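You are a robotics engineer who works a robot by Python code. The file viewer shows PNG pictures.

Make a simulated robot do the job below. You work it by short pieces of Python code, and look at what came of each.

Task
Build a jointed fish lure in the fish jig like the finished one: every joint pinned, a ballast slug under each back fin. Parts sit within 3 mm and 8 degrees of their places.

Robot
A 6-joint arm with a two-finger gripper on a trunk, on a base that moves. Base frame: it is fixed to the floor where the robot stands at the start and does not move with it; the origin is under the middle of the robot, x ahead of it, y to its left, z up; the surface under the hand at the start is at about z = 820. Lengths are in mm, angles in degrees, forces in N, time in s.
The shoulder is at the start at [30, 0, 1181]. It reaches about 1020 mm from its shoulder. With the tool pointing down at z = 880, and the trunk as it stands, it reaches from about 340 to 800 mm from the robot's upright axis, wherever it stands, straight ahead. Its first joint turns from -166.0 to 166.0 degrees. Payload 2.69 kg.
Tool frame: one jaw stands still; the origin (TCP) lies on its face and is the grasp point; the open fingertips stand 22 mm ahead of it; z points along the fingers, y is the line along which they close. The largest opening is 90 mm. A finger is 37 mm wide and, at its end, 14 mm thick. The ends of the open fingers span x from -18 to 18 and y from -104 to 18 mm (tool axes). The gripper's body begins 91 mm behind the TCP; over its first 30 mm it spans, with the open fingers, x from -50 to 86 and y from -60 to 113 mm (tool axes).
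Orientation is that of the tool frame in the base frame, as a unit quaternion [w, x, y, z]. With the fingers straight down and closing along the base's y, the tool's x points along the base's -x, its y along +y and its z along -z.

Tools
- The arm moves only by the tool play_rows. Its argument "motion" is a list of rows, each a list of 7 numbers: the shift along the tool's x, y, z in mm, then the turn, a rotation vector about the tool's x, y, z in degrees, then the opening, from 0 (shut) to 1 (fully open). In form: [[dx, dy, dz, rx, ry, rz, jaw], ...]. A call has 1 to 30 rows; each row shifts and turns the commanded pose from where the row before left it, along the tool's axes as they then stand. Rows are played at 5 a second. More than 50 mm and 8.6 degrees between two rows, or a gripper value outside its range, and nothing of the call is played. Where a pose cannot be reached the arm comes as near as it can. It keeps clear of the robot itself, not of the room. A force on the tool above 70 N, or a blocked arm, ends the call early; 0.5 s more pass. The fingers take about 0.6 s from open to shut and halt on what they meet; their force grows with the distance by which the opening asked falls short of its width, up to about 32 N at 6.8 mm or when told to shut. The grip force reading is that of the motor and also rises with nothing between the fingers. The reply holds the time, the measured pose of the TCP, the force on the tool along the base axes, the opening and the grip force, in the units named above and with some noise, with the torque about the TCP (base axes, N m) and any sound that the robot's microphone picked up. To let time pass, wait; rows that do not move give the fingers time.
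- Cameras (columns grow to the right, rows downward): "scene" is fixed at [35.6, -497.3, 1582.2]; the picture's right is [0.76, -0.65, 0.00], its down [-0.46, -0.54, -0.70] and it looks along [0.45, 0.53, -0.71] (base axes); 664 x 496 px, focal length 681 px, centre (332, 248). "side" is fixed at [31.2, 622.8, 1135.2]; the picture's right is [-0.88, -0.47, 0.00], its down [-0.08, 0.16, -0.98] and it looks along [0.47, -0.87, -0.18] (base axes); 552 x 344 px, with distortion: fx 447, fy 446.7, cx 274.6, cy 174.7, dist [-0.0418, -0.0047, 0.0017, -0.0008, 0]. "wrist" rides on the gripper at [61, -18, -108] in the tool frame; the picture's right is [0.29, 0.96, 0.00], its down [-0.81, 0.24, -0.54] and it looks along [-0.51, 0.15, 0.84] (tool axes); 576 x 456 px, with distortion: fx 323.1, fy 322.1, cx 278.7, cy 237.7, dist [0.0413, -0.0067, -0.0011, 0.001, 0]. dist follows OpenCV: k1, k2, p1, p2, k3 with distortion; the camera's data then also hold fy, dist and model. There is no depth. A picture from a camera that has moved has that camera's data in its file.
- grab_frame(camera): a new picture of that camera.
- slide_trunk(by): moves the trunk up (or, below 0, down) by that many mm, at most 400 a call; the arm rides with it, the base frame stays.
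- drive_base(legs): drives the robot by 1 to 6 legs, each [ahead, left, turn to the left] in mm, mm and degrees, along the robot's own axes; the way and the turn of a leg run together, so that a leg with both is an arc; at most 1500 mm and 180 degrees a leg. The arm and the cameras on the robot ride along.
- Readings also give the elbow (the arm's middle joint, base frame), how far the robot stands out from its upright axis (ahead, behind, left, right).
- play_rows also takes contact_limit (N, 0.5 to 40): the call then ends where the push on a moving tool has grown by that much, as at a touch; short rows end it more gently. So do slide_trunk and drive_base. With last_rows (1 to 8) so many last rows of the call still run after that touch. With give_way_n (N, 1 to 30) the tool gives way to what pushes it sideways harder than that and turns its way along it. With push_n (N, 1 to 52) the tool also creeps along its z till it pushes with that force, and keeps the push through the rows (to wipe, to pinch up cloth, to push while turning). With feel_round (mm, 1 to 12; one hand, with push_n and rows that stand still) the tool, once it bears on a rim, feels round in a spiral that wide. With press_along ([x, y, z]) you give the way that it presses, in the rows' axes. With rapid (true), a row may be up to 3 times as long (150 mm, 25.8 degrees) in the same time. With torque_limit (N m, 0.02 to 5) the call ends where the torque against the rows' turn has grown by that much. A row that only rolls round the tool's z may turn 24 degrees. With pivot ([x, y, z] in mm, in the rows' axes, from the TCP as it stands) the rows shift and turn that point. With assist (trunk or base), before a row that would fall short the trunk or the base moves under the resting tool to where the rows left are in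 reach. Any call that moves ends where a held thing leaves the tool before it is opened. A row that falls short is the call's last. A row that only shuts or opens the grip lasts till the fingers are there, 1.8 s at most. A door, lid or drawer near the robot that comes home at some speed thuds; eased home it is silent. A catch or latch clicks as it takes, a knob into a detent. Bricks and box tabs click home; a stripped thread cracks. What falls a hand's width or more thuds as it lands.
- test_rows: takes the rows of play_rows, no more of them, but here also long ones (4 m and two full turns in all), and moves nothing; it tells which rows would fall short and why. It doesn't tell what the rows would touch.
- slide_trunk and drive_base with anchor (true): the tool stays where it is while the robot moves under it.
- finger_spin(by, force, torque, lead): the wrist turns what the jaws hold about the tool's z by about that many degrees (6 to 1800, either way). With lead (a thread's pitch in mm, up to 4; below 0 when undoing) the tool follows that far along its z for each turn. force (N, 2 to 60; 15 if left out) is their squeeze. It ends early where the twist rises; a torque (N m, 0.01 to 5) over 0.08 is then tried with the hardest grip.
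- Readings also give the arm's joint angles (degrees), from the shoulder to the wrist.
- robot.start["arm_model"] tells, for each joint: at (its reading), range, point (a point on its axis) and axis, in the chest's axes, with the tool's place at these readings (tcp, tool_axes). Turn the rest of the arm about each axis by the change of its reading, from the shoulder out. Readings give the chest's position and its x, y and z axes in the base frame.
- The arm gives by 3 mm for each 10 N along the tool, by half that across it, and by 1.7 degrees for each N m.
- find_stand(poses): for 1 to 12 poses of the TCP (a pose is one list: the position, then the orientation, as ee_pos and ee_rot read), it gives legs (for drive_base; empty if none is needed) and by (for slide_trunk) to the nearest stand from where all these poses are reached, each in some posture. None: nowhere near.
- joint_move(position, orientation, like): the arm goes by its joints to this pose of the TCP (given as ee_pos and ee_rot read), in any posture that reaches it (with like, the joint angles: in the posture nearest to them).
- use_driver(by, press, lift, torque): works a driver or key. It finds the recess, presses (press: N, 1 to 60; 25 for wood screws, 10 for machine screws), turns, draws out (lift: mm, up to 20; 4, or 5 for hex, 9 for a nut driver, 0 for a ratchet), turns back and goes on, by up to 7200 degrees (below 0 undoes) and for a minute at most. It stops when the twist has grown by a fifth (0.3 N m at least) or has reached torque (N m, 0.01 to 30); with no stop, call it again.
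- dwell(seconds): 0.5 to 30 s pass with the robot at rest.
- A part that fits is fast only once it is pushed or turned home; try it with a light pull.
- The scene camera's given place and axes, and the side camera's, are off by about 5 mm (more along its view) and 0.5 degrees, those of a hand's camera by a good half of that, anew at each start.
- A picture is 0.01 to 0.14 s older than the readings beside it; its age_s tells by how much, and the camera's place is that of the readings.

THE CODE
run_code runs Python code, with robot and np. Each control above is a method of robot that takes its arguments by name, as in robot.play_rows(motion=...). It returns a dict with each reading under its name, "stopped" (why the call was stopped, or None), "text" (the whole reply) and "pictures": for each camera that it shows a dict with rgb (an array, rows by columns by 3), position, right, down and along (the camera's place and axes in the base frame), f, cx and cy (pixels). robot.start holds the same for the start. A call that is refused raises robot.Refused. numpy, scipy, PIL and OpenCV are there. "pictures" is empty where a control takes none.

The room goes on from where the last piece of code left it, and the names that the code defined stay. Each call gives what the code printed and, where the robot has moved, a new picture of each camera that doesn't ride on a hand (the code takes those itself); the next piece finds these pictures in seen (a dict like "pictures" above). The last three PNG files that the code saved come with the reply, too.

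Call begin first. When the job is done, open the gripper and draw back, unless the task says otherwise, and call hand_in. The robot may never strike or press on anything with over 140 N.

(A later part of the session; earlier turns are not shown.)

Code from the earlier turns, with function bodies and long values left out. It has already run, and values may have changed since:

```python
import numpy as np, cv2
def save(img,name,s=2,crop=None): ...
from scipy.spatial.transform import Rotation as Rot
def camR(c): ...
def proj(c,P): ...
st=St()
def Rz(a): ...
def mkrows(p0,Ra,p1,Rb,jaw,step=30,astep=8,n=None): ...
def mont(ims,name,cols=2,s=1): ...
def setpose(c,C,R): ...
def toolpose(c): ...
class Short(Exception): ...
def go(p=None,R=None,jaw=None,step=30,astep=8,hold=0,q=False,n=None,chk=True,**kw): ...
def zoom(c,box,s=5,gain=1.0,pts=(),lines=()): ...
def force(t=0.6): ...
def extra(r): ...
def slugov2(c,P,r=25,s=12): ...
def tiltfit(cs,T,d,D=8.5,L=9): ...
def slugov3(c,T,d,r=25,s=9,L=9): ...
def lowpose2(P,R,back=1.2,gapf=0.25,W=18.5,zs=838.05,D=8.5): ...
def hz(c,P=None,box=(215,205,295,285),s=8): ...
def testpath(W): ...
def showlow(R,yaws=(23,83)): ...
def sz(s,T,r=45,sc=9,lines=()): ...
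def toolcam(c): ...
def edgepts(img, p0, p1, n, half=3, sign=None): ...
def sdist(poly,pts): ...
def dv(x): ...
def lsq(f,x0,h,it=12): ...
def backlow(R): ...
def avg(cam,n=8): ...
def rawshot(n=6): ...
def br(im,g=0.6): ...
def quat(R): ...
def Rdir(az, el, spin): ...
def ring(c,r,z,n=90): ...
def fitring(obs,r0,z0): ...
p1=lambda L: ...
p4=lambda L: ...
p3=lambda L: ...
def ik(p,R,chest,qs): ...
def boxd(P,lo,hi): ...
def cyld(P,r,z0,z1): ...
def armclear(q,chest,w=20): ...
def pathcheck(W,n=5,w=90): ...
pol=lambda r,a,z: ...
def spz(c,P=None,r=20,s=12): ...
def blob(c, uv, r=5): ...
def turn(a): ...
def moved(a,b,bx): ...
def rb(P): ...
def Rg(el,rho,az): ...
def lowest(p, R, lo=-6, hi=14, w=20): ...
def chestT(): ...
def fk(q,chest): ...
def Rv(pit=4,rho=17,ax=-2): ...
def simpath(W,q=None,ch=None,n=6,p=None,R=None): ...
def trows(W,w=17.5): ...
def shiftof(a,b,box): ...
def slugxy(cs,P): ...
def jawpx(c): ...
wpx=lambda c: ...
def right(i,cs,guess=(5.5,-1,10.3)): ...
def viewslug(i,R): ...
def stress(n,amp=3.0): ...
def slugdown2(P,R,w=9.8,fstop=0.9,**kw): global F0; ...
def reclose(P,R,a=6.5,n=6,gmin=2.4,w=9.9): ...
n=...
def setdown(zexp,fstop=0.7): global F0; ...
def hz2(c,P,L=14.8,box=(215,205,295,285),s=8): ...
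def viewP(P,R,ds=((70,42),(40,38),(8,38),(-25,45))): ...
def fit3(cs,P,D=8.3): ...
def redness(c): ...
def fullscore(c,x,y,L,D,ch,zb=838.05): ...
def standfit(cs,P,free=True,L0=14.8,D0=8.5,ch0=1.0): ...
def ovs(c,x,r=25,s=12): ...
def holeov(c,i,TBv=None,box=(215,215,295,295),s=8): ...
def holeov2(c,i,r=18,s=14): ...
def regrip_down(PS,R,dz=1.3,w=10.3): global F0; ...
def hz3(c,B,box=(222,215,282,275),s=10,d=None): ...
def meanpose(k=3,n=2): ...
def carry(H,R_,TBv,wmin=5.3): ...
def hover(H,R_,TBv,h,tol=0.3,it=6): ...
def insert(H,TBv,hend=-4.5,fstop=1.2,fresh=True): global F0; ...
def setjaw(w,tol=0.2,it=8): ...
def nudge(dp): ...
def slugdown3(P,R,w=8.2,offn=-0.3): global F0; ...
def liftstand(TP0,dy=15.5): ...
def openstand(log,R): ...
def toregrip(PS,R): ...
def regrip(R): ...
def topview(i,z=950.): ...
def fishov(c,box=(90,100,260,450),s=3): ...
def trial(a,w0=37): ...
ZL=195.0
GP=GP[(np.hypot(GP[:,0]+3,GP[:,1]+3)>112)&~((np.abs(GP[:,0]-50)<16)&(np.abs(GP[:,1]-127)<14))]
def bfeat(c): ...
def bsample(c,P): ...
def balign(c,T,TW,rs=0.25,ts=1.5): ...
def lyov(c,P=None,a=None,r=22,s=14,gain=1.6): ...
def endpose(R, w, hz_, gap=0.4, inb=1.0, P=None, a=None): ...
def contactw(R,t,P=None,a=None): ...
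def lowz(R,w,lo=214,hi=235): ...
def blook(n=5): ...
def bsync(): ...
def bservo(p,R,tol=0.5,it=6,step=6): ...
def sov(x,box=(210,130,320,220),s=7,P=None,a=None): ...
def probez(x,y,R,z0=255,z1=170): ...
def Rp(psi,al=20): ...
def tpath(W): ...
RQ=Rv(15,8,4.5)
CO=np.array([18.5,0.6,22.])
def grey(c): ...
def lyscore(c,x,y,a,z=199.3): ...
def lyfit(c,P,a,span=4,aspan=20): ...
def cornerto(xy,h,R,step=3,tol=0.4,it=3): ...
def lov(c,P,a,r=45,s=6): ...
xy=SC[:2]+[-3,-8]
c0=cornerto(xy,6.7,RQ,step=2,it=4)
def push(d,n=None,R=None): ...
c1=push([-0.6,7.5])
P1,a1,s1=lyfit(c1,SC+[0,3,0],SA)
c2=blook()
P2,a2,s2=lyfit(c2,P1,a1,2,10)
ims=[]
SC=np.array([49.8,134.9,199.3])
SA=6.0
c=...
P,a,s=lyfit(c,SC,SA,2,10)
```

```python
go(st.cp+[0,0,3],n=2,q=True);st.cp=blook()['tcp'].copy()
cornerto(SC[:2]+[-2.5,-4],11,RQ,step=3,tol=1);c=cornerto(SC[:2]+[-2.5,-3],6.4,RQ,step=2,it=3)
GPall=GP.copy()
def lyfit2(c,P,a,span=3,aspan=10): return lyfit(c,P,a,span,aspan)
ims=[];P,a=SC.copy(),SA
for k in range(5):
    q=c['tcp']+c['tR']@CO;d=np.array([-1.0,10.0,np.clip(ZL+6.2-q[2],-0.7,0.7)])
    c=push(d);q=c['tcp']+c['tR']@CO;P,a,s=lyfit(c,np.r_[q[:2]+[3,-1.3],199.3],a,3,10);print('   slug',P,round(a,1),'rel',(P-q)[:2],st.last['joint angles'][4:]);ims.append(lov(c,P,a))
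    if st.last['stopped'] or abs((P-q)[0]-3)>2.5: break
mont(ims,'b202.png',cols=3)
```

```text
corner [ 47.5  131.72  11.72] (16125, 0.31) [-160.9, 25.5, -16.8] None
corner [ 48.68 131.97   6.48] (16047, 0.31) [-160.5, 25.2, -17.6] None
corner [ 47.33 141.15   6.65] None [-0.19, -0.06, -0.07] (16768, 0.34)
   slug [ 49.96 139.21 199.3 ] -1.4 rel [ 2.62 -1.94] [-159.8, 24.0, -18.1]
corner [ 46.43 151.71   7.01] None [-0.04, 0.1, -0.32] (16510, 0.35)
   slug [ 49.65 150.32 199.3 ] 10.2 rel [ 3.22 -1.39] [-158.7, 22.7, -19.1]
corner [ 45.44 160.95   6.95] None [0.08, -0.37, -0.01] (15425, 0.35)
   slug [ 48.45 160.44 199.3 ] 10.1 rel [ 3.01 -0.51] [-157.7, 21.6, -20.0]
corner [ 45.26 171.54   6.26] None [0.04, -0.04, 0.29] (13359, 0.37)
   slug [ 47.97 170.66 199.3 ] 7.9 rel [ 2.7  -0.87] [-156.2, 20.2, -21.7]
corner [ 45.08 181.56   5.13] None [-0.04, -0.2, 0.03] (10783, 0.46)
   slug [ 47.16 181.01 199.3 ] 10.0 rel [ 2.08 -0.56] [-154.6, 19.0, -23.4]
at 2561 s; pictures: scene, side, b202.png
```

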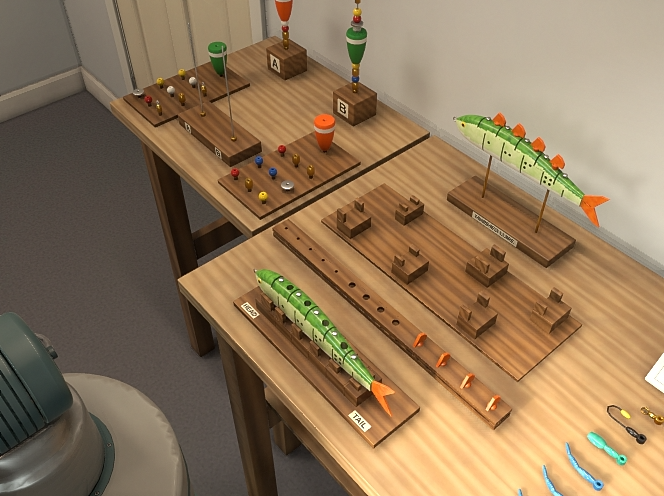

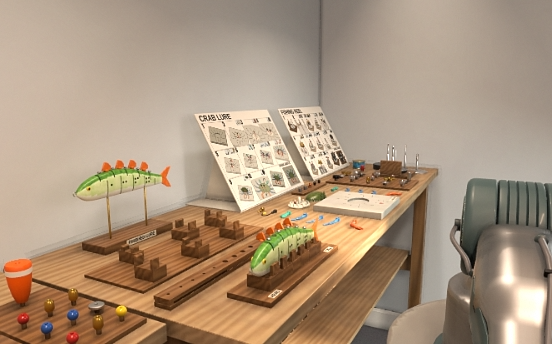

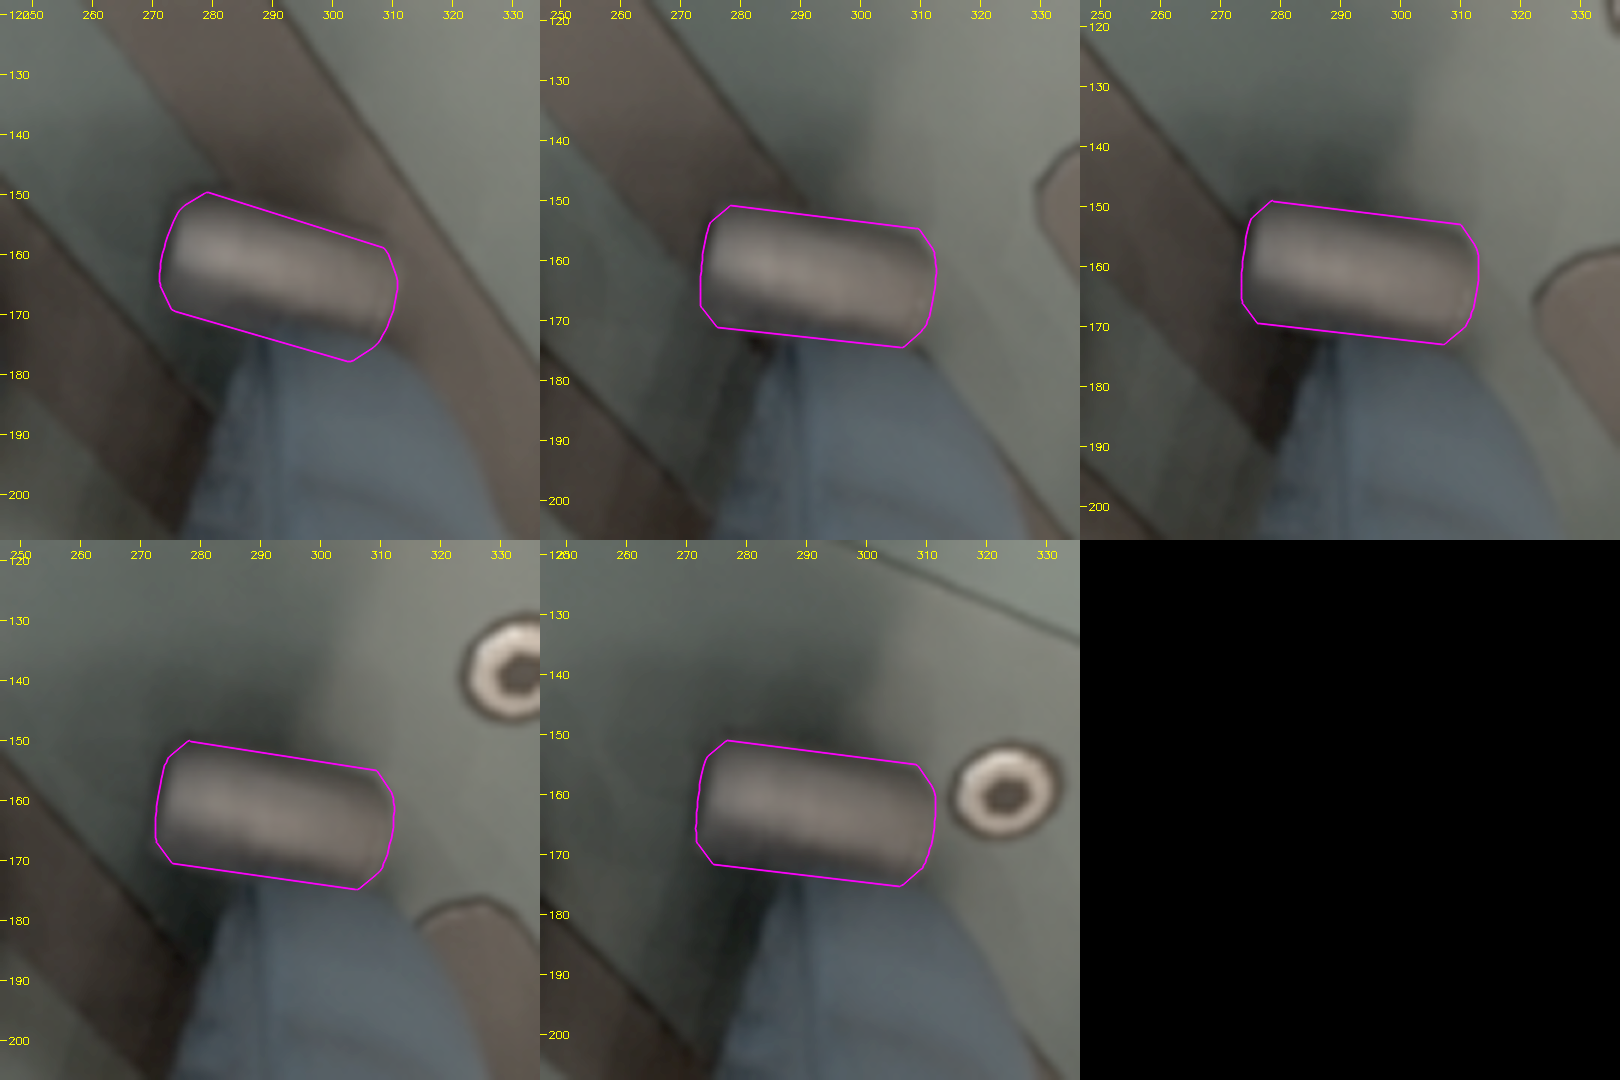

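```python
SC=np.array([47.2,181.0,199.3]);SA=7.0;PCO=np.array([13.2,0.6,22.])
def pc(c): return c['tcp']+c['tR']@PCO
def slugview(c,P,a,span=3,aspan=20):
    P,a,s=lyfit(c,P,a,span,aspan);print('   slug',P[:2].round(1),round(a,1),round(s,3),'tip',(pc(c)-[0,0,ZL]).round(1));return P,a
go(st.cp+[0,-2,0.3],n=3,q=True,chk=False);go(st.cp+[7.3,0.9,0],n=5,hold=2,q=True,chk=False);c=blook();st.cp=c['tcp'].copy();P,a=slugview(c,SC,SA);ims=[lov(c,P,a)]
for k in range(2):
    c=push([-0.5-0.5*k,3.5-k]);P,a=slugview(c,P,a+10);ims.append(lov(c,P,a))
mont(ims,'b203.png',cols=3)
```

```text
slug [ 47.2 181.4] 6.4 0.19 tip [ 52.5 175.7   7.4]
corner [ 51.42 184.08   5.25] None [0.37, -0.19, -0.13] (10114, 0.49)
   slug [ 46.2 183.4] 9.0 0.185 tip [ 51.6 179.    6.6]
corner [ 49.99 186.24   5.19] None [0.01, 0.08, 0.47] (9578, 0.51)
   slug [ 45.8 184.3] 13.4 0.18 tip [ 50.2 181.1   6.5]
at 2566 s; pictures: scene, side, b203.png
```

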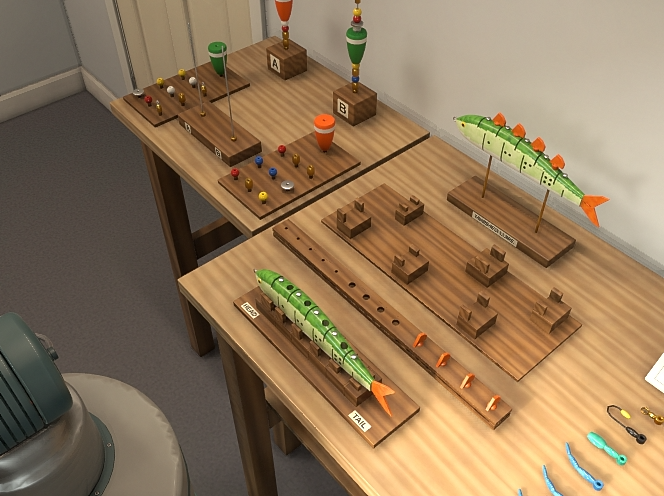

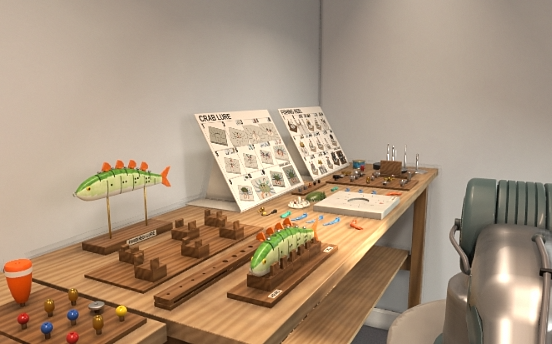

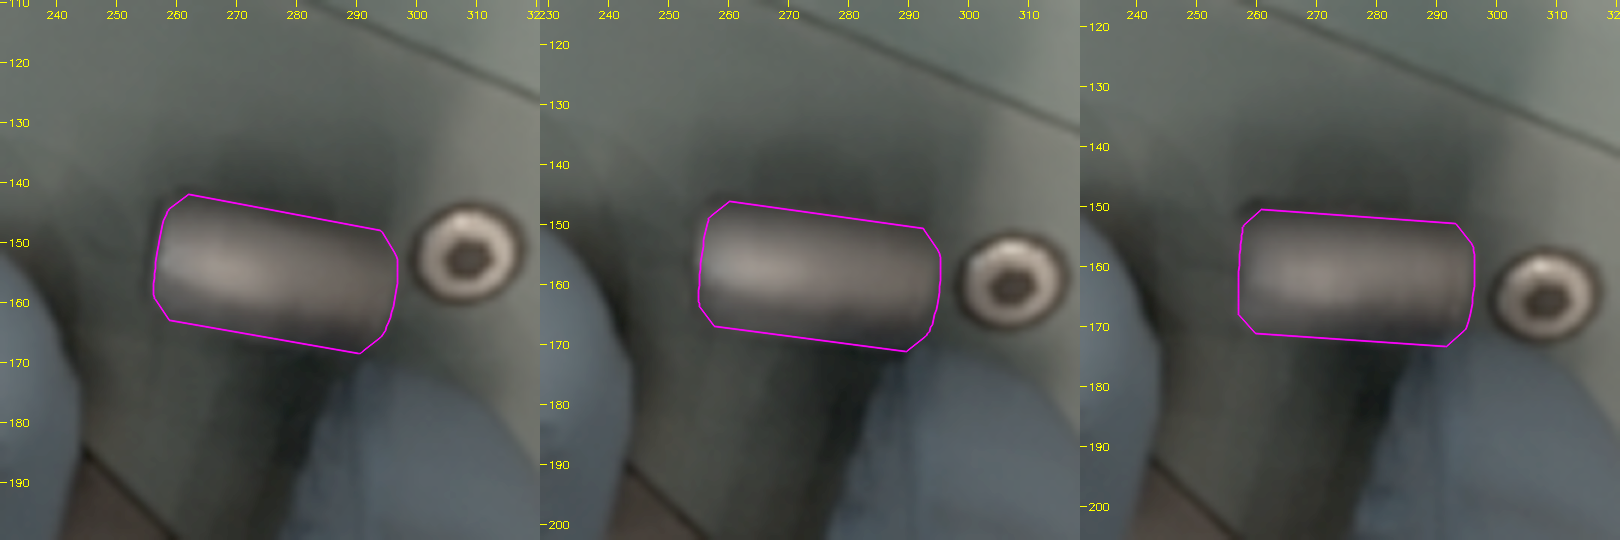

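```python
OFF=c['tcp']-c['rtcp'];print(OFF)
def gl(n=5,h=6.0):
    c=rawshot(n);c['rtcp']=c['tcp'].copy();d=OFF.copy()
    if h is not None: d[2]=ZL+h-(c['tcp']+c['tR']@CO)[2]
    c['dz']=d[2];setpose(c,c['position']+d,camR(c));c['tcp'],c['tR']=toolpose(c);return c
def mv(d,n=None,hold=0):
    d=np.array([d[0],d[1],d[2] if len(d)>2 else 0.]);go(st.cp+d,n=n or max(1,int(np.ceil(np.linalg.norm(d)/0.9))),hold=hold,q=True,contact_limit=3,chk=False)
    if st.last['stopped']: raise Short('contact')
def turnstep(c,P,a,along=6.0,step=3.5):
    u=Rz(a)[:,0];n=Rz(a)[:,1];tip=pc(c);cur=(tip-P)@u;lat=(tip-P)@n
    if abs(cur-along)>0.8: mv(-n*1.0);mv(u*(along-cur)+0*n);mv(n*(1.0+step+max(0,-4.0-lat)),hold=3)
    else: mv(n*(step+max(0,-4.0-lat)),hold=3)
    c=gl();P,a=slugview(c,P+n*step*0.7,a+8,3,20);print('      along',round(cur,1),'lat',round(lat,1),'dz',round(c['dz'],1));return c,P,a
c=gl();P,a=slugview(c,P,a);ims=[]
for k in range(4):
    c,P,a=turnstep(c,P,a);ims.append(lov(c,P,a))
mont(ims,'b204.png',cols=2)
```

```text
[-1.24  0.66 -0.88]
   slug [ 46.1 183.8] 13.2 0.178 tip [ 50.2 181.1   7.3]
   slug [ 44.9 184.4] 18.3 0.171 tip [ 51.9 185.4   7.3]
      along 3.4 lat -3.5 dz -0.1
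   slug [ 45.8 183.9] 12.8 0.147 tip [ 51.2 188.    7.3]
      along 7.0 lat -1.2 dz -1.0
   slug [ 42.8 183.2] 11.2 0.133 tip [ 48.4 190.8   7.3]
      along 6.1 lat 2.7 dz -0.6
   slug [ 40.2 185.4] 15.8 0.131 tip [ 47.1 195.6   7.3]
      along 7.0 lat 6.4 dz -0.9
at 2577 s; pictures: scene, side, b204.png
```

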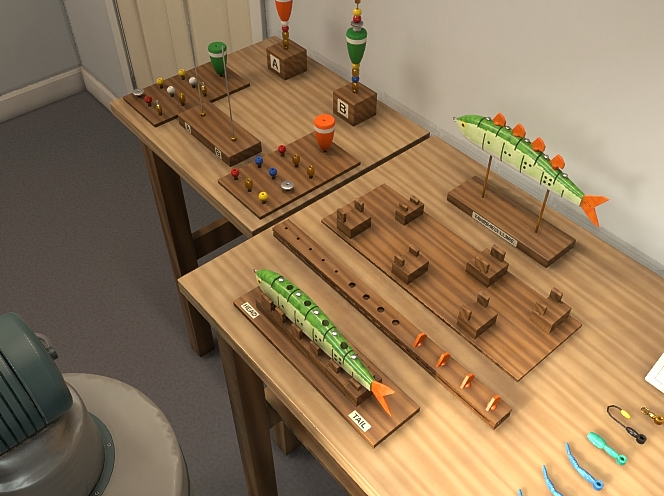

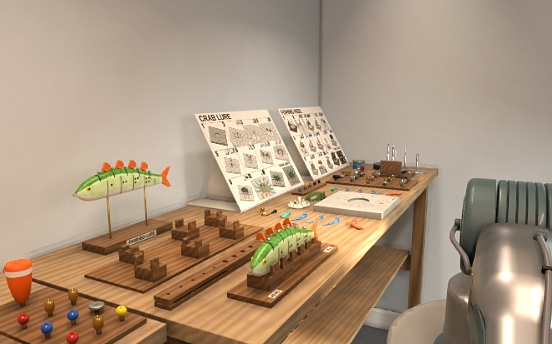

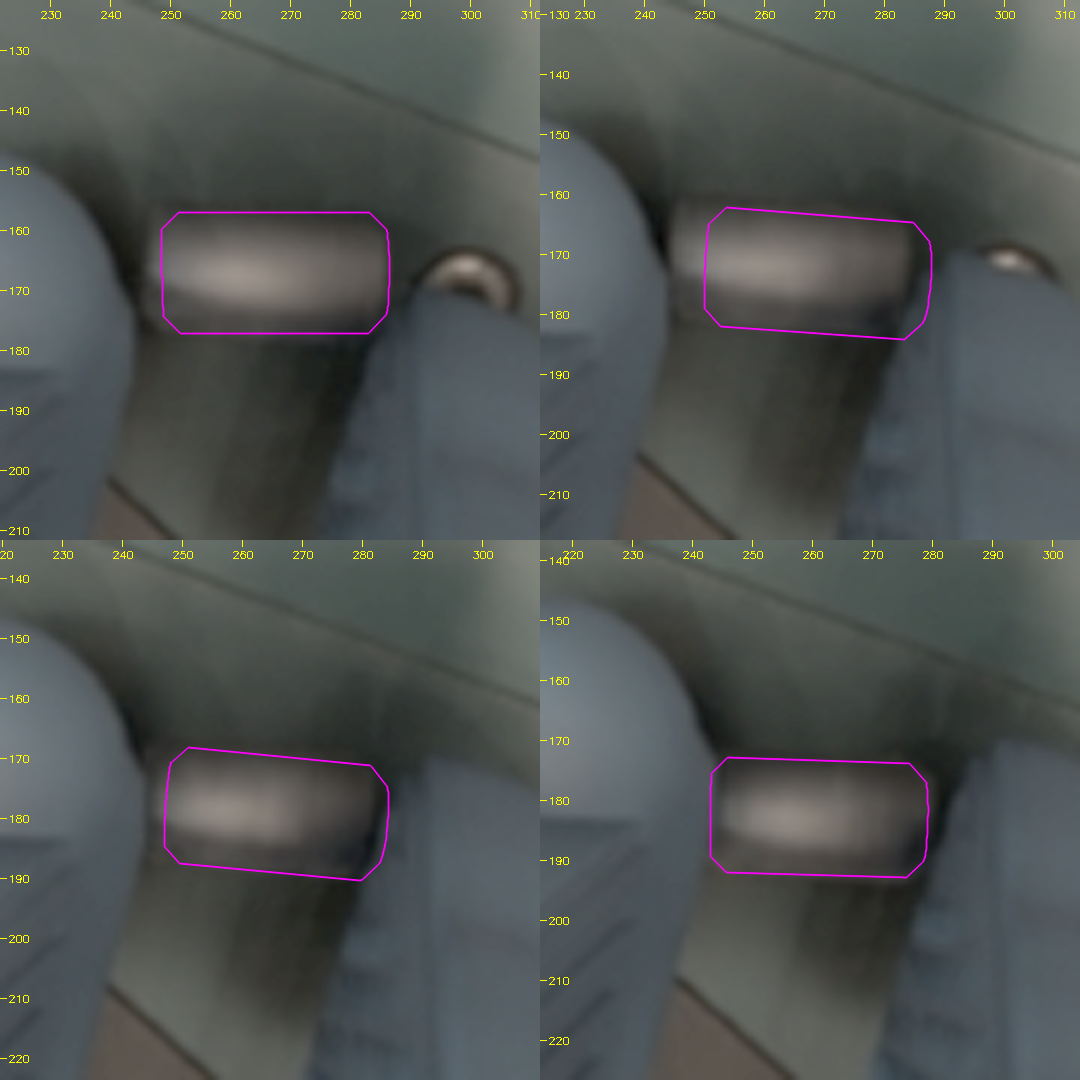

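```python
mv([1.5,0,0]);go(st.cp+[0,0,9],n=3,q=True);go(st.cp+[-12,-22,0],n=4,hold=3,q=True);c=blook();st.cp=c['tcp'].copy();OFF=c['tcp']-c['rtcp'];print(c['bq'],OFF)
P,a=slugview(c,np.array([40.2,185,199.3]),16,4,20);save(lov(c,P,a,60,6),'b205.png',1)
def Rs(yaw,pit=15,rho=0): return Rv(pit,rho,yaw)
W=[(np.array([x,y,ZL+7])-Rs(yw,15,rh)@CO,Rs(yw,15,rh)) for x,y,yw,rh in [(36,180,16,8),(26,215,16,8),(26,218,35,4),(20,230,55,0),(8,238,75,-5),(-5,242,95,-10)]]
simpath(W);print(tpath(W))
```

```text
(13430, 0.45) [-0.97  1.95 -1.34]
   slug [ 40.8 185.1] 11.8 0.209 tip [ 37.2 173.3  17.1]
   [ 35. 167. 228.] [ -44.  111.    0.  102. -153.   21.  -31.] e 0.0 min q5 19 dq 2 {}
   [ 25. 202. 228.] [ -45.  109.    0.   99. -145.   16.  -37.] e 0.0 min q5 16 dq 1 {}
   [ 31. 207. 228.] [ -44.  109.    0.  100. -149.   19.  -54.] e 0.0 min q5 17 dq 3 {}
   [ 30. 223. 228.] [ -44.  108.    0.   99. -147.   20.  -76.] e 0.0 min q5 19 dq 4 {}
   [ 20. 236. 228.] [ -47.  108.    0.   97. -140.   18. -101.] e 0.0 min q5 18 dq 4 {}
   [  7. 247. 228.] [ -51.  107.    0.   95. -127.   16. -130.] e 0.0 min q5 16 dq 5 {}
([1, 2, 3, 4, 5, 6], 'every row is in reach')
at 2580 s; pictures: scene, side, b205.png
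```

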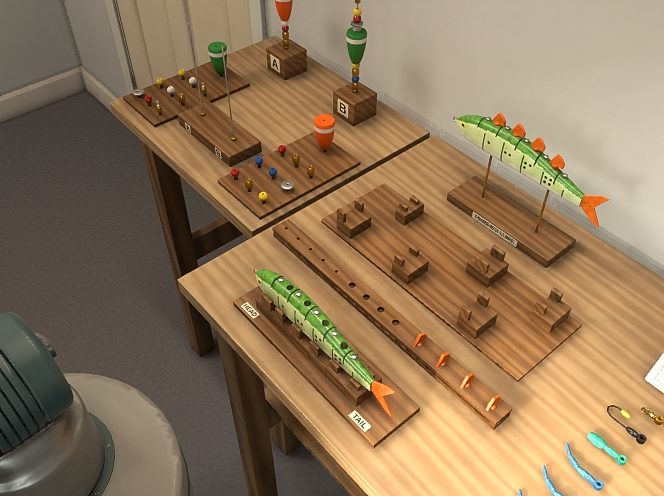

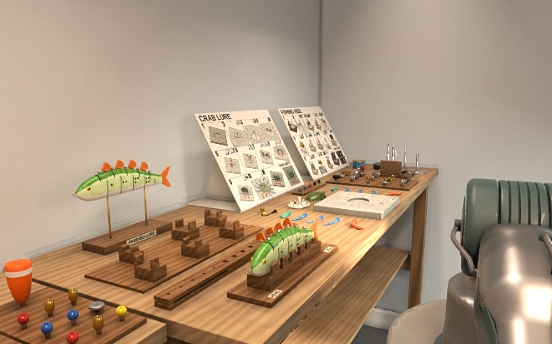

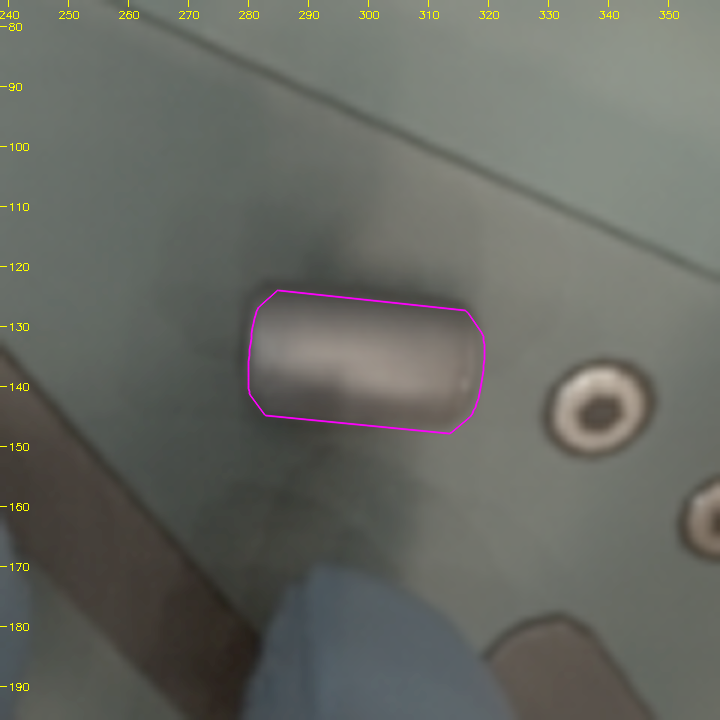

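```python
EM=np.array([13.2,5.0,22.])
def place(P,a,yaw,rho,along=5.8,back=5.2,high=None):
    R=Rv(15,rho,yaw);u=Rz(a)[:,0];n=Rz(a)[:,1];e=P+u*along-n*back;p=e-R@EM;p[2]=ZL+6.2-(R@CO)[2]
    if high: go(p+[0,0,high],R,step=4,astep=2,hold=2,q=True,contact_limit=3,chk=False)
    else:
        go(p,R,step=1,astep=1.5,hold=2,q=True,contact_limit=3,chk=False)
    if st.last['stopped'] or extra(st.last): raise Short('place')
    return p,R
def rawsync(h=None):
    c=gl(h=h);st.cp=c['tcp'].copy();return c
p,R=place(P,a,32,4,back=6.5,high=8);c=rawsync();print(c['tcp']-p,st.last['joint angles']);p,R=place(P,a,32,4,back=6.5);c=gl();print(c['dz'],OFF[2],c['tcp']-p)
P,a=slugview(c,P,a,2,10);ims=[lov(c,P,a)]
def rel(c,P,a):
    e=c['tcp']+c['tR']@EM-P;return round(e@Rz(a)[:,0],1),round(e@Rz(a)[:,1],1)
print(rel(c,P,a));n=Rz(a+6)[:,1];mv(n*7,hold=3);c=gl();P,a=slugview(c,P+n*4,a+8,3,20);print(rel(c,P,a),c['dz']);ims.append(lov(c,P,a))
mont(ims,'b206.png',cols=2)
```

```text
[0.31 1.36 6.17] [-40.1, 110.2, 0.0, 104.2, -155.0, 25.0, -48.3]
-2.5987835465135447 -1.3351749790694214 [-0.23 -0.75 -0.22]
   slug [ 40.5 187.9] 12.8 0.19 tip [ 43.8 176.9   7.4]
(np.float64(4.9), np.float64(-10.0))
 t 2588.2 p [ 45.2 174.8 230.5] err [ 1.6  -2.24  3.37] rerr [-0.03  0.    0.17] F [-0.5, -0.5, 0.8] w 15.8 g 0.0 stop stopped in row 9: the force on the tool changed by as much as was asked; the commanded pose now lies on the row's line, as far along as the tool got 
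   >> ["stopped in row 9: the force on the tool changed by as much as was asked; the commanded pose now lies on the row's line, as far along as the tool got"]
Traceback (most recent call last):
  File "code241", line 15, in <module>
    print(rel(c,P,a));n=Rz(a+6)[:,1];mv(n*7,hold=3);c=gl();P,a=slugview(c,P+n*4,a+8,3,20);print(rel(c,P,a),c['dz']);ims.append(lov(c,P,a))
                                     ~~^^^^^^^^^^^^
  File "code239", line 8, in mv
    if st.last['stopped']: raise Short('contact')
                           ^^^^^^^^^^^^^^^^^^^^^^
Short: contact
at 2588 s; pictures: scene, side
```

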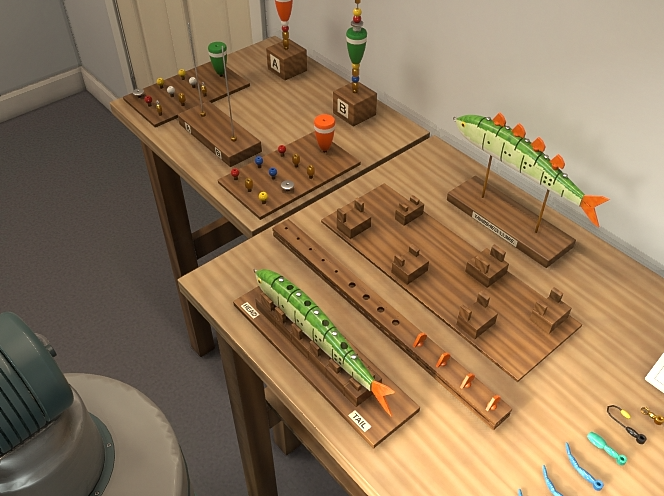

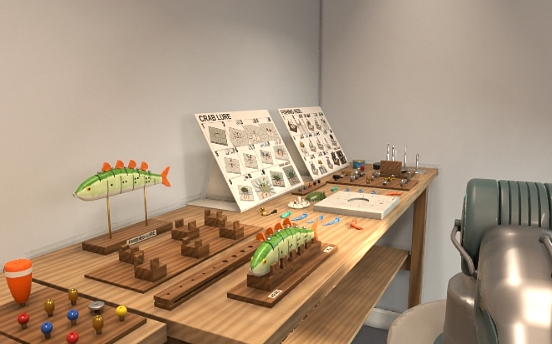

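```python
def guard_d(dirn=(0,0,-1),hi=16):
    dirn=np.array(dirn,float);lo=0
    for i in range(6):
        m=(lo+hi)/2
        if 'every row' in robot.test_rows(motion=mkrows(st.cp,st.cR,st.cp+dirn*m,st.cR,st.jaw,50,8,None))['text']: lo=m
        else: hi=m
    return (lo+hi)/2-3.3
def toguard(extra_=0.4):
    d=guard_d()
    if d+extra_>0.25: go(st.cp+[0,0,-d-extra_],n=max(2,int(d)),hold=2,q=True,contact_limit=3,chk=False)
    return d
print(guard_d());n=Rz(a+6)[:,1];go(st.cp-n*4+[0,0,0.5],n=4,hold=2,q=True,chk=False);print(toguard(),guard_d(),st.last['stopped']);cb=blook();c=gl();print(c['dz'],cb['tcp']+cb['tR']@CO,c['tcp']+c['tR']@CO)
P,a=slugview(c,P,a,4,20);print(rel(c,P,a));save(lov(c,P,a),'b207.png',1)
```

```text
0.8250000000000002
1.5750000000000002 0.07500000000000018 None
-2.481172311759167 [ 39.32 182.52 202.92] [ 41.09 184.19 201.  ]
   slug [ 40.3 189.5] 14.4 0.187 tip [ 43.7 179.8   7.4]
(np.float64(5.1), np.float64(-8.9))
at 2590 s; pictures: scene, side, b207.png
```

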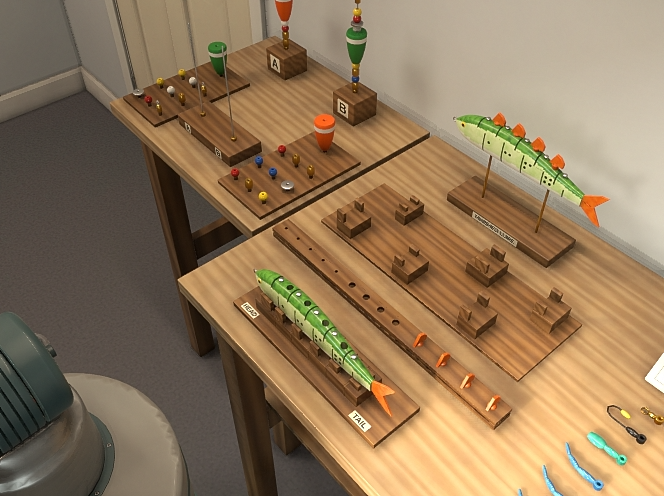

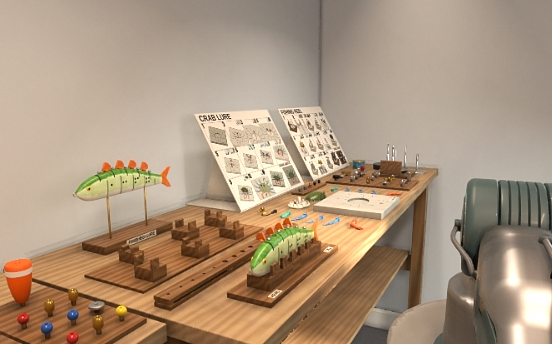

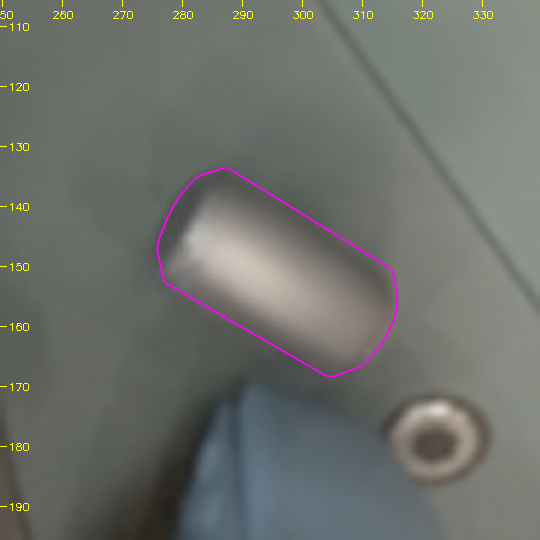

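```python
def rz(k=4):
    z=[]
    for i in range(k): force(0.5);z.append(st.last['ee_pos'][2])
    return np.mean(z)
print(rz(),guard_d())
for k in range(3):
    go(st.cp+[0,0,-0.8],hold=2,q=True,contact_limit=3,chk=False);cb=blook();print(rz(2),guard_d(),(cb['tcp']+cb['tR']@CO-[0,0,ZL]),cb['bq'],np.degrees(Rot.from_matrix(cb['tR']@Rv(15,4,32).T).as_rotvec()))
```

```text
228.2 0.07500000000000018
227.0 -0.4249999999999998 [ 39.65 182.54   6.73] (10661, 0.45) [ 0.12 -0.09  0.08]
227.0 -0.4249999999999998 [ 39.66 182.57   6.77] (10661, 0.45) [ 0.12 -0.1   0.07]
227.0 -0.17499999999999982 [ 39.6  182.6    6.73] (10659, 0.46) [ 0.12 -0.09  0.08]
at 2598 s; pictures: scene, side
```

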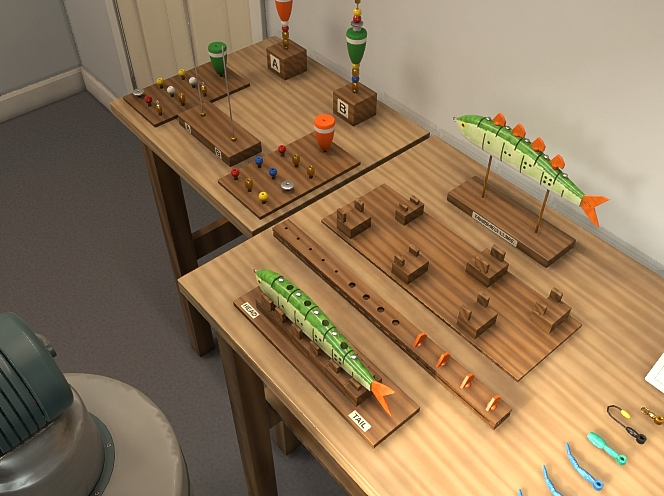

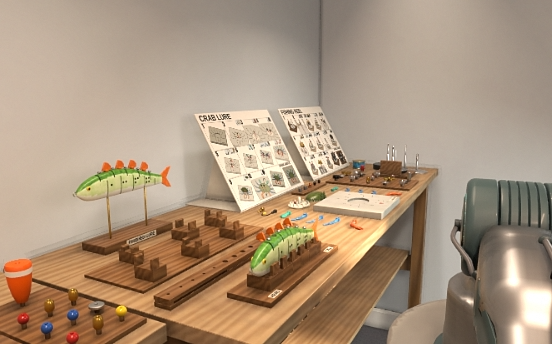

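```python
def settle(d=1.3):
    p=st.cp.copy();go(st.cp+[0,0,-d],n=2,hold=1,q=True,contact_limit=3,chk=False);st.cp=p
def steer(c,P,a,step=6,lead=18,rho=None,along=5.5,ext=0):
    yaw0=np.degrees(np.arctan2(st.cR[1,1],st.cR[0,1]))
    al,lat=rel(c,P,a);R=Rv(15,rho,a+lead);u=Rz(a)[:,0];n=Rz(a)[:,1]
    st.cp=c['tcp'].copy();e0=st.cp+st.cR@EM;e1=P+u*along+n*min(lat-0.8,-6.0)
    p=e1-R@EM;p[2]=st.cp[2]+(st.cR@CO)[2]-(R@CO)[2]
    go(st.cp-n*0.8,n=1,q=True,chk=False);go(p,R,step=1,astep=1.5,q=True,contact_limit=3,chk=False)
    if st.last['stopped'] or extra(st.last): raise Short('steer')
    settle();d=Rz(a+7)[:,1]*(step-4.8-min(lat-0.8,-6.0));mv(d+[0,0,-0.3],hold=3);c=gl(h=6.5);P,a=slugview(c,P+n*step*0.85,a+8,3,20);print('      rel',rel(c,P,a),'dz',round(c['dz'],1),st.last['joint angles'][4:]);return c,P,a
OFF=cb['tcp']-cb['rtcp'];c=gl(h=6.5);P,a=slugview(c,P,a,4,10);ims=[]
for k in range(2):
    c,P,a=steer(c,P,a,step=5,rho=4);ims.append(lov(c,P,a))
mont(ims,'b209.png',cols=2)
```

```text
slug [ 40.5 186.6] 15.8 0.171 tip [ 42.2 178.2   7.9]
   slug [ 38.8 190.3] 22.2 0.17 tip [ 41.  185.9   7.9]
      rel (np.float64(4.7), np.float64(-4.1)) dz -0.4 [-153.0, 23.4, -51.0]
   slug [ 40.5 190. ] 17.6 0.165 tip [ 43.7 185.6   7.9]
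      rel (np.float64(5.8), np.float64(-3.6)) dz 0.1 [-152.7, 25.5, -56.5]
at 2608 s; pictures: scene, side, b209.png
```

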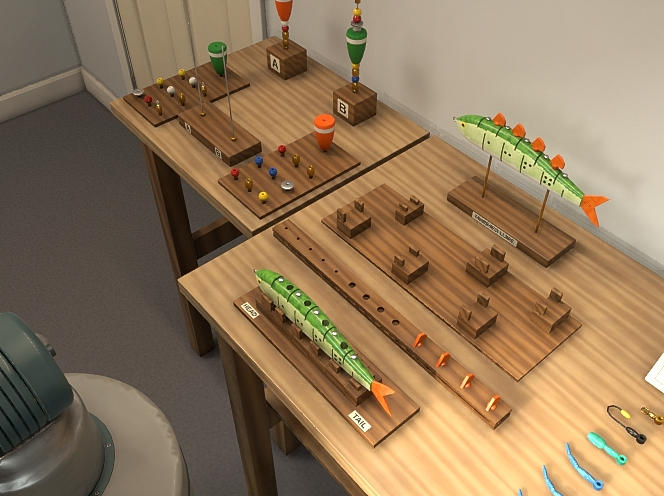

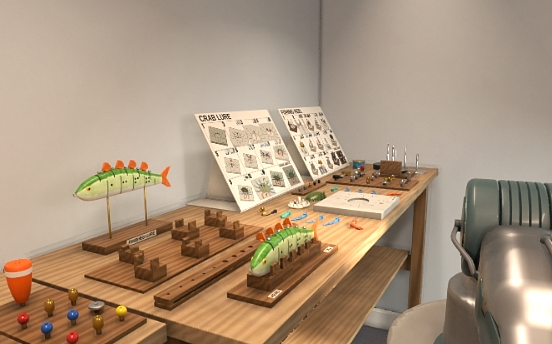

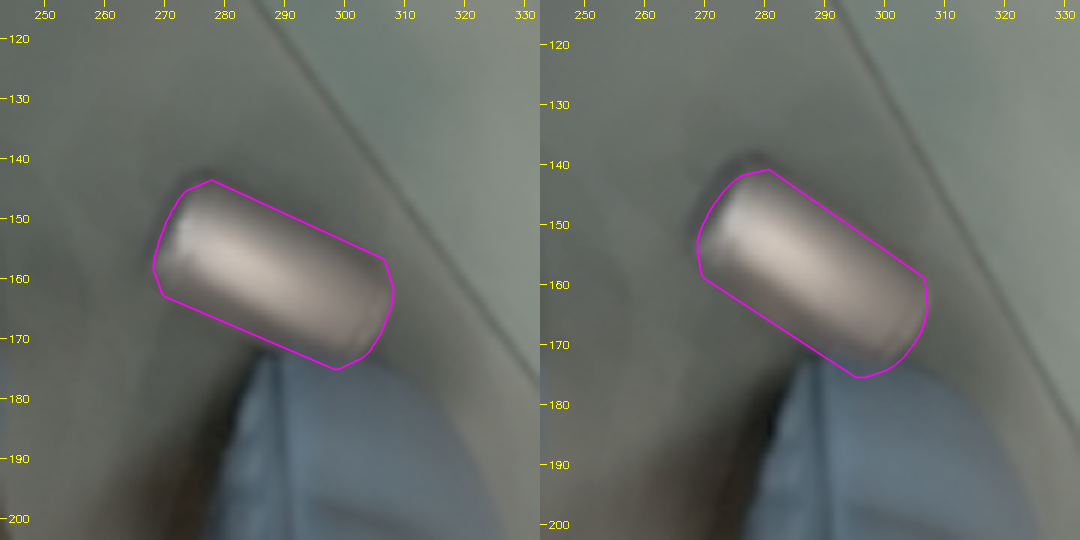

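```python
def lpush(d):
    settle();go(st.cp+[0,0,0.25],n=1,q=True,chk=False);mv(np.r_[d[:2],0.1],hold=3)
ims=[]
for k in range(2):
    tip0=pc(c);n=Rz(a+6)[:,1];lpush(n*5);c=gl(h=6.5);P,a=slugview(c,P+n*4,a+6,3,20);print('      moved',(pc(c)-tip0).round(1),'rel',rel(c,P,a),'dz',round(c['dz'],1),guard_d());ims.append(lov(c,P,a))
mont(ims,'b210.png',cols=2)
```

```text
slug [ 35.8 193.7] 25.5 0.168 tip [ 39.1 189.6   7.9]
      moved [-4.6  4.  -0. ] rel (np.float64(5.4), np.float64(-4.1)) dz 1.6 -0.17499999999999982
   slug [ 35.3 195.6] 24.1 0.166 tip [ 38.7 191.9   7.9]
      moved [-0.3  2.4 -0. ] rel (np.float64(5.8), np.float64(-3.6)) dz 0.4 0.07500000000000018
at 2614 s; pictures: scene, side, b210.png
```

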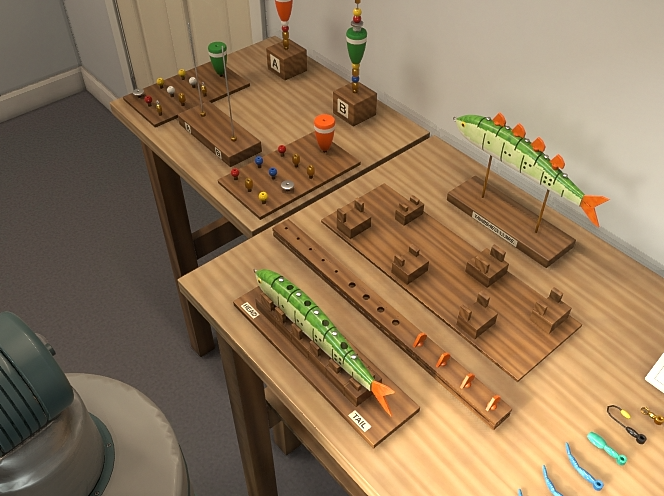

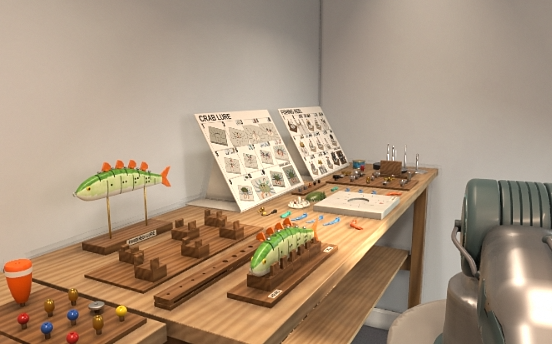

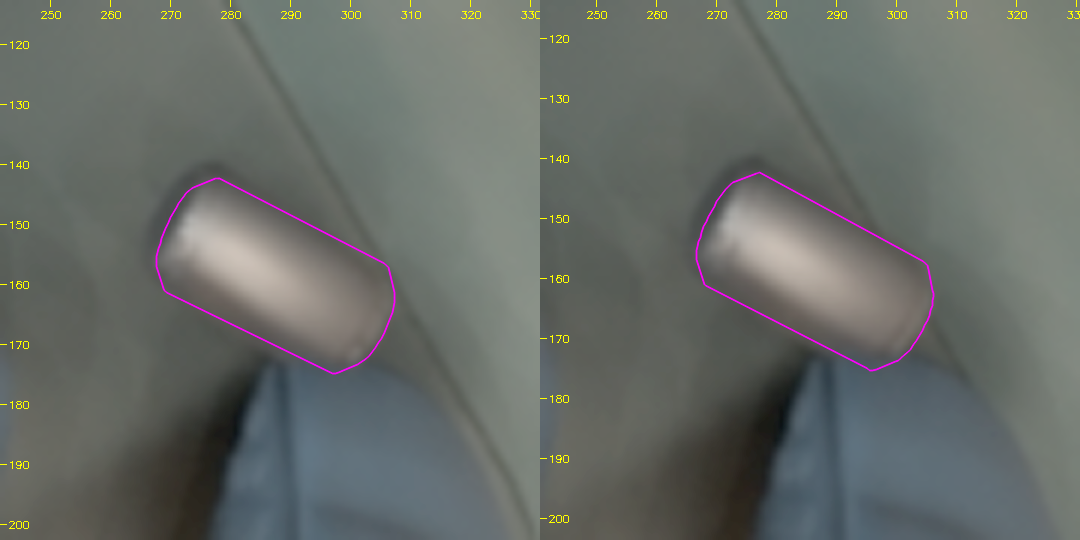

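```python
def arcstep(c,P,a,step=5,lead=20,along=5.3):
    al,lat=rel(c,P,a);u=Rz(a)[:,0];n=Rz(a)[:,1];rho=float(np.interp(a+lead,[35,55,75,95],[4,0,-4,-8]));R=Rv(15,rho,a+lead)
    st.cp=c['tcp'].copy();e0=st.cp+st.cR@EM;lowz=lambda R_:min((R_@[13.5,0.8,22])[2],(R_@[13.5,8,22])[2])
    dz=lowz(st.cR)-lowz(R)+0.3
    if abs(al-along)>1.3:
        go(st.cp-n*1.2+[0,0,0.3],n=2,q=True,chk=False);e0=e0-n*1.2+u*(along-al);step+=1.2
    p=e0-R@EM;p[2]=st.cp[2]+dz;go(p,R,step=1,astep=1.5,q=True,contact_limit=3,chk=False)
    if st.last['stopped'] or extra(st.last): raise Short('steer')
    settle(1.6);go(st.cp+[0,0,0.3],n=1,q=True,chk=False);mv(np.r_[Rz(a+5)[:2,1]*step,0.25],hold=3)
    c=gl(h=None);hh=c['tcp'][2]+lowz(c['tR'])-ZL;d=np.array([0,0,8.0-hh]);setpose(c,c['position']+d,camR(c));c['tcp'],c['tR']=toolpose(c)
    e=c['tcp']+c['tR']@EM;P0=e-Rz(a+4)[:,0]*along+Rz(a+4)[:,1]*3.9;P,a,s=lyfit(c,P0,a+4,2,10)
    print('slug',P[:2].round(1),round(a,1),round(s,3),'r',round(np.hypot(P[0],P[1]+5),1),'rel',rel(c,P,a),'dz',round(d[2],1),st.last['joint angles'][4:]);return c,P,a,s
ims=[]
for k in range(3):
    c,P,a,s=arcstep(c,P,a);ims.append(lov(c,P,a))
    if s<0.13 or rel(c,P,a)[1]<-5.5: break
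mont(ims,'b211.png',cols=3)
```

```text
slug [ 30.7 198.5] 27.7 0.178 r 205.8 rel (np.float64(7.1), np.float64(-3.6)) dz 0.1 [-152.3, 23.6, -61.2]
 t 2623.1 p [ 39.7 192.9 229.5] err [ 4.13 -0.11  0.63] rerr [ 0.16 -0.18 -0.51] F [-0.3, -0.1, 0.3] w 15.8 g 0.1 stop stopped in row 7: the force on the tool changed by as much as was asked; the commanded pose now lies on the row's line, as far along as the tool got 
   >> ["stopped in row 7: the force on the tool changed by as much as was asked; the commanded pose now lies on the row's line, as far along as the tool got"]
Traceback (most recent call last):
  File "code246", line 15, in <module>
    c,P,a,s=arcstep(c,P,a);ims.append(lov(c,P,a))
            ~~~~~~~^^^^^^^
  File "code246", line 9, in arcstep
    settle(1.6);go(st.cp+[0,0,0.3],n=1,q=True,chk=False);mv(np.r_[Rz(a+5)[:2,1]*step,0.25],hold=3)
                                                         ~~^^^^^^^^^^^^^^^^^^^^^^^^^^^^^^^^^^^^^^^
  File "code239", line 8, in mv
    if st.last['stopped']: raise Short('contact')
                           ^^^^^^^^^^^^^^^^^^^^^^
Short: contact
at 2623 s; pictures: scene, side
```

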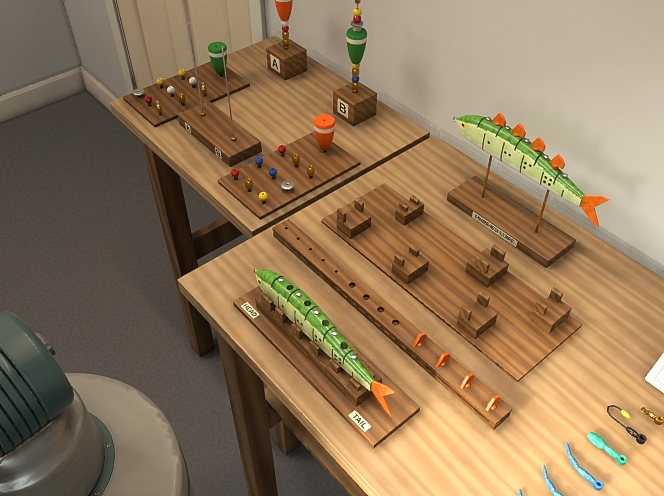

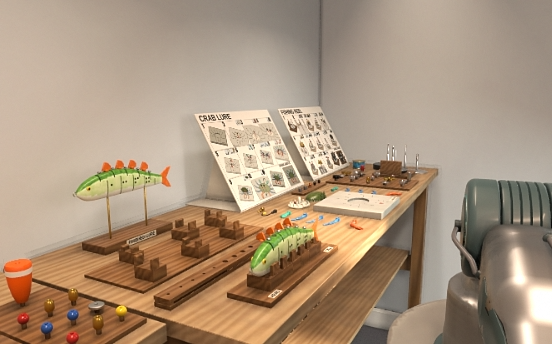

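```python
def lowz_(R_): return min((R_@[13.5,0.8,22])[2],(R_@[13.5,8,22])[2])
def gl2(n=5):
    c=gl(n,h=None);hh=c['tcp'][2]+lowz_(c['tR'])-ZL;d=np.array([0,0,8.0-hh]);setpose(c,c['position']+d,camR(c));c['tcp'],c['tR']=toolpose(c);c['dz']=d[2];return c
force(0.6);c=gl2();P,a=slugview(c,P+Rz(a)[:,1]*4,a+4,4,20);print(rel(c,P,a),c['dz'],guard_d(),st.last['mean force'])
mont([ims[0],lov(c,P,a)],'b212.png',cols=2);save(zoom(c,(0,0,576,456),2,1.6),'b212w.png',1)
```

```text
slug [ 28.6 203.5] 29.5 0.172 tip [ 32.9 198.5   8.1]
(np.float64(5.4), np.float64(-5.1)) -1.9149998176624194 0.8250000000000002 [0.06, 0.19, 0.16]
at 2624 s; pictures: scene, side, b212.png, b212w.png
```

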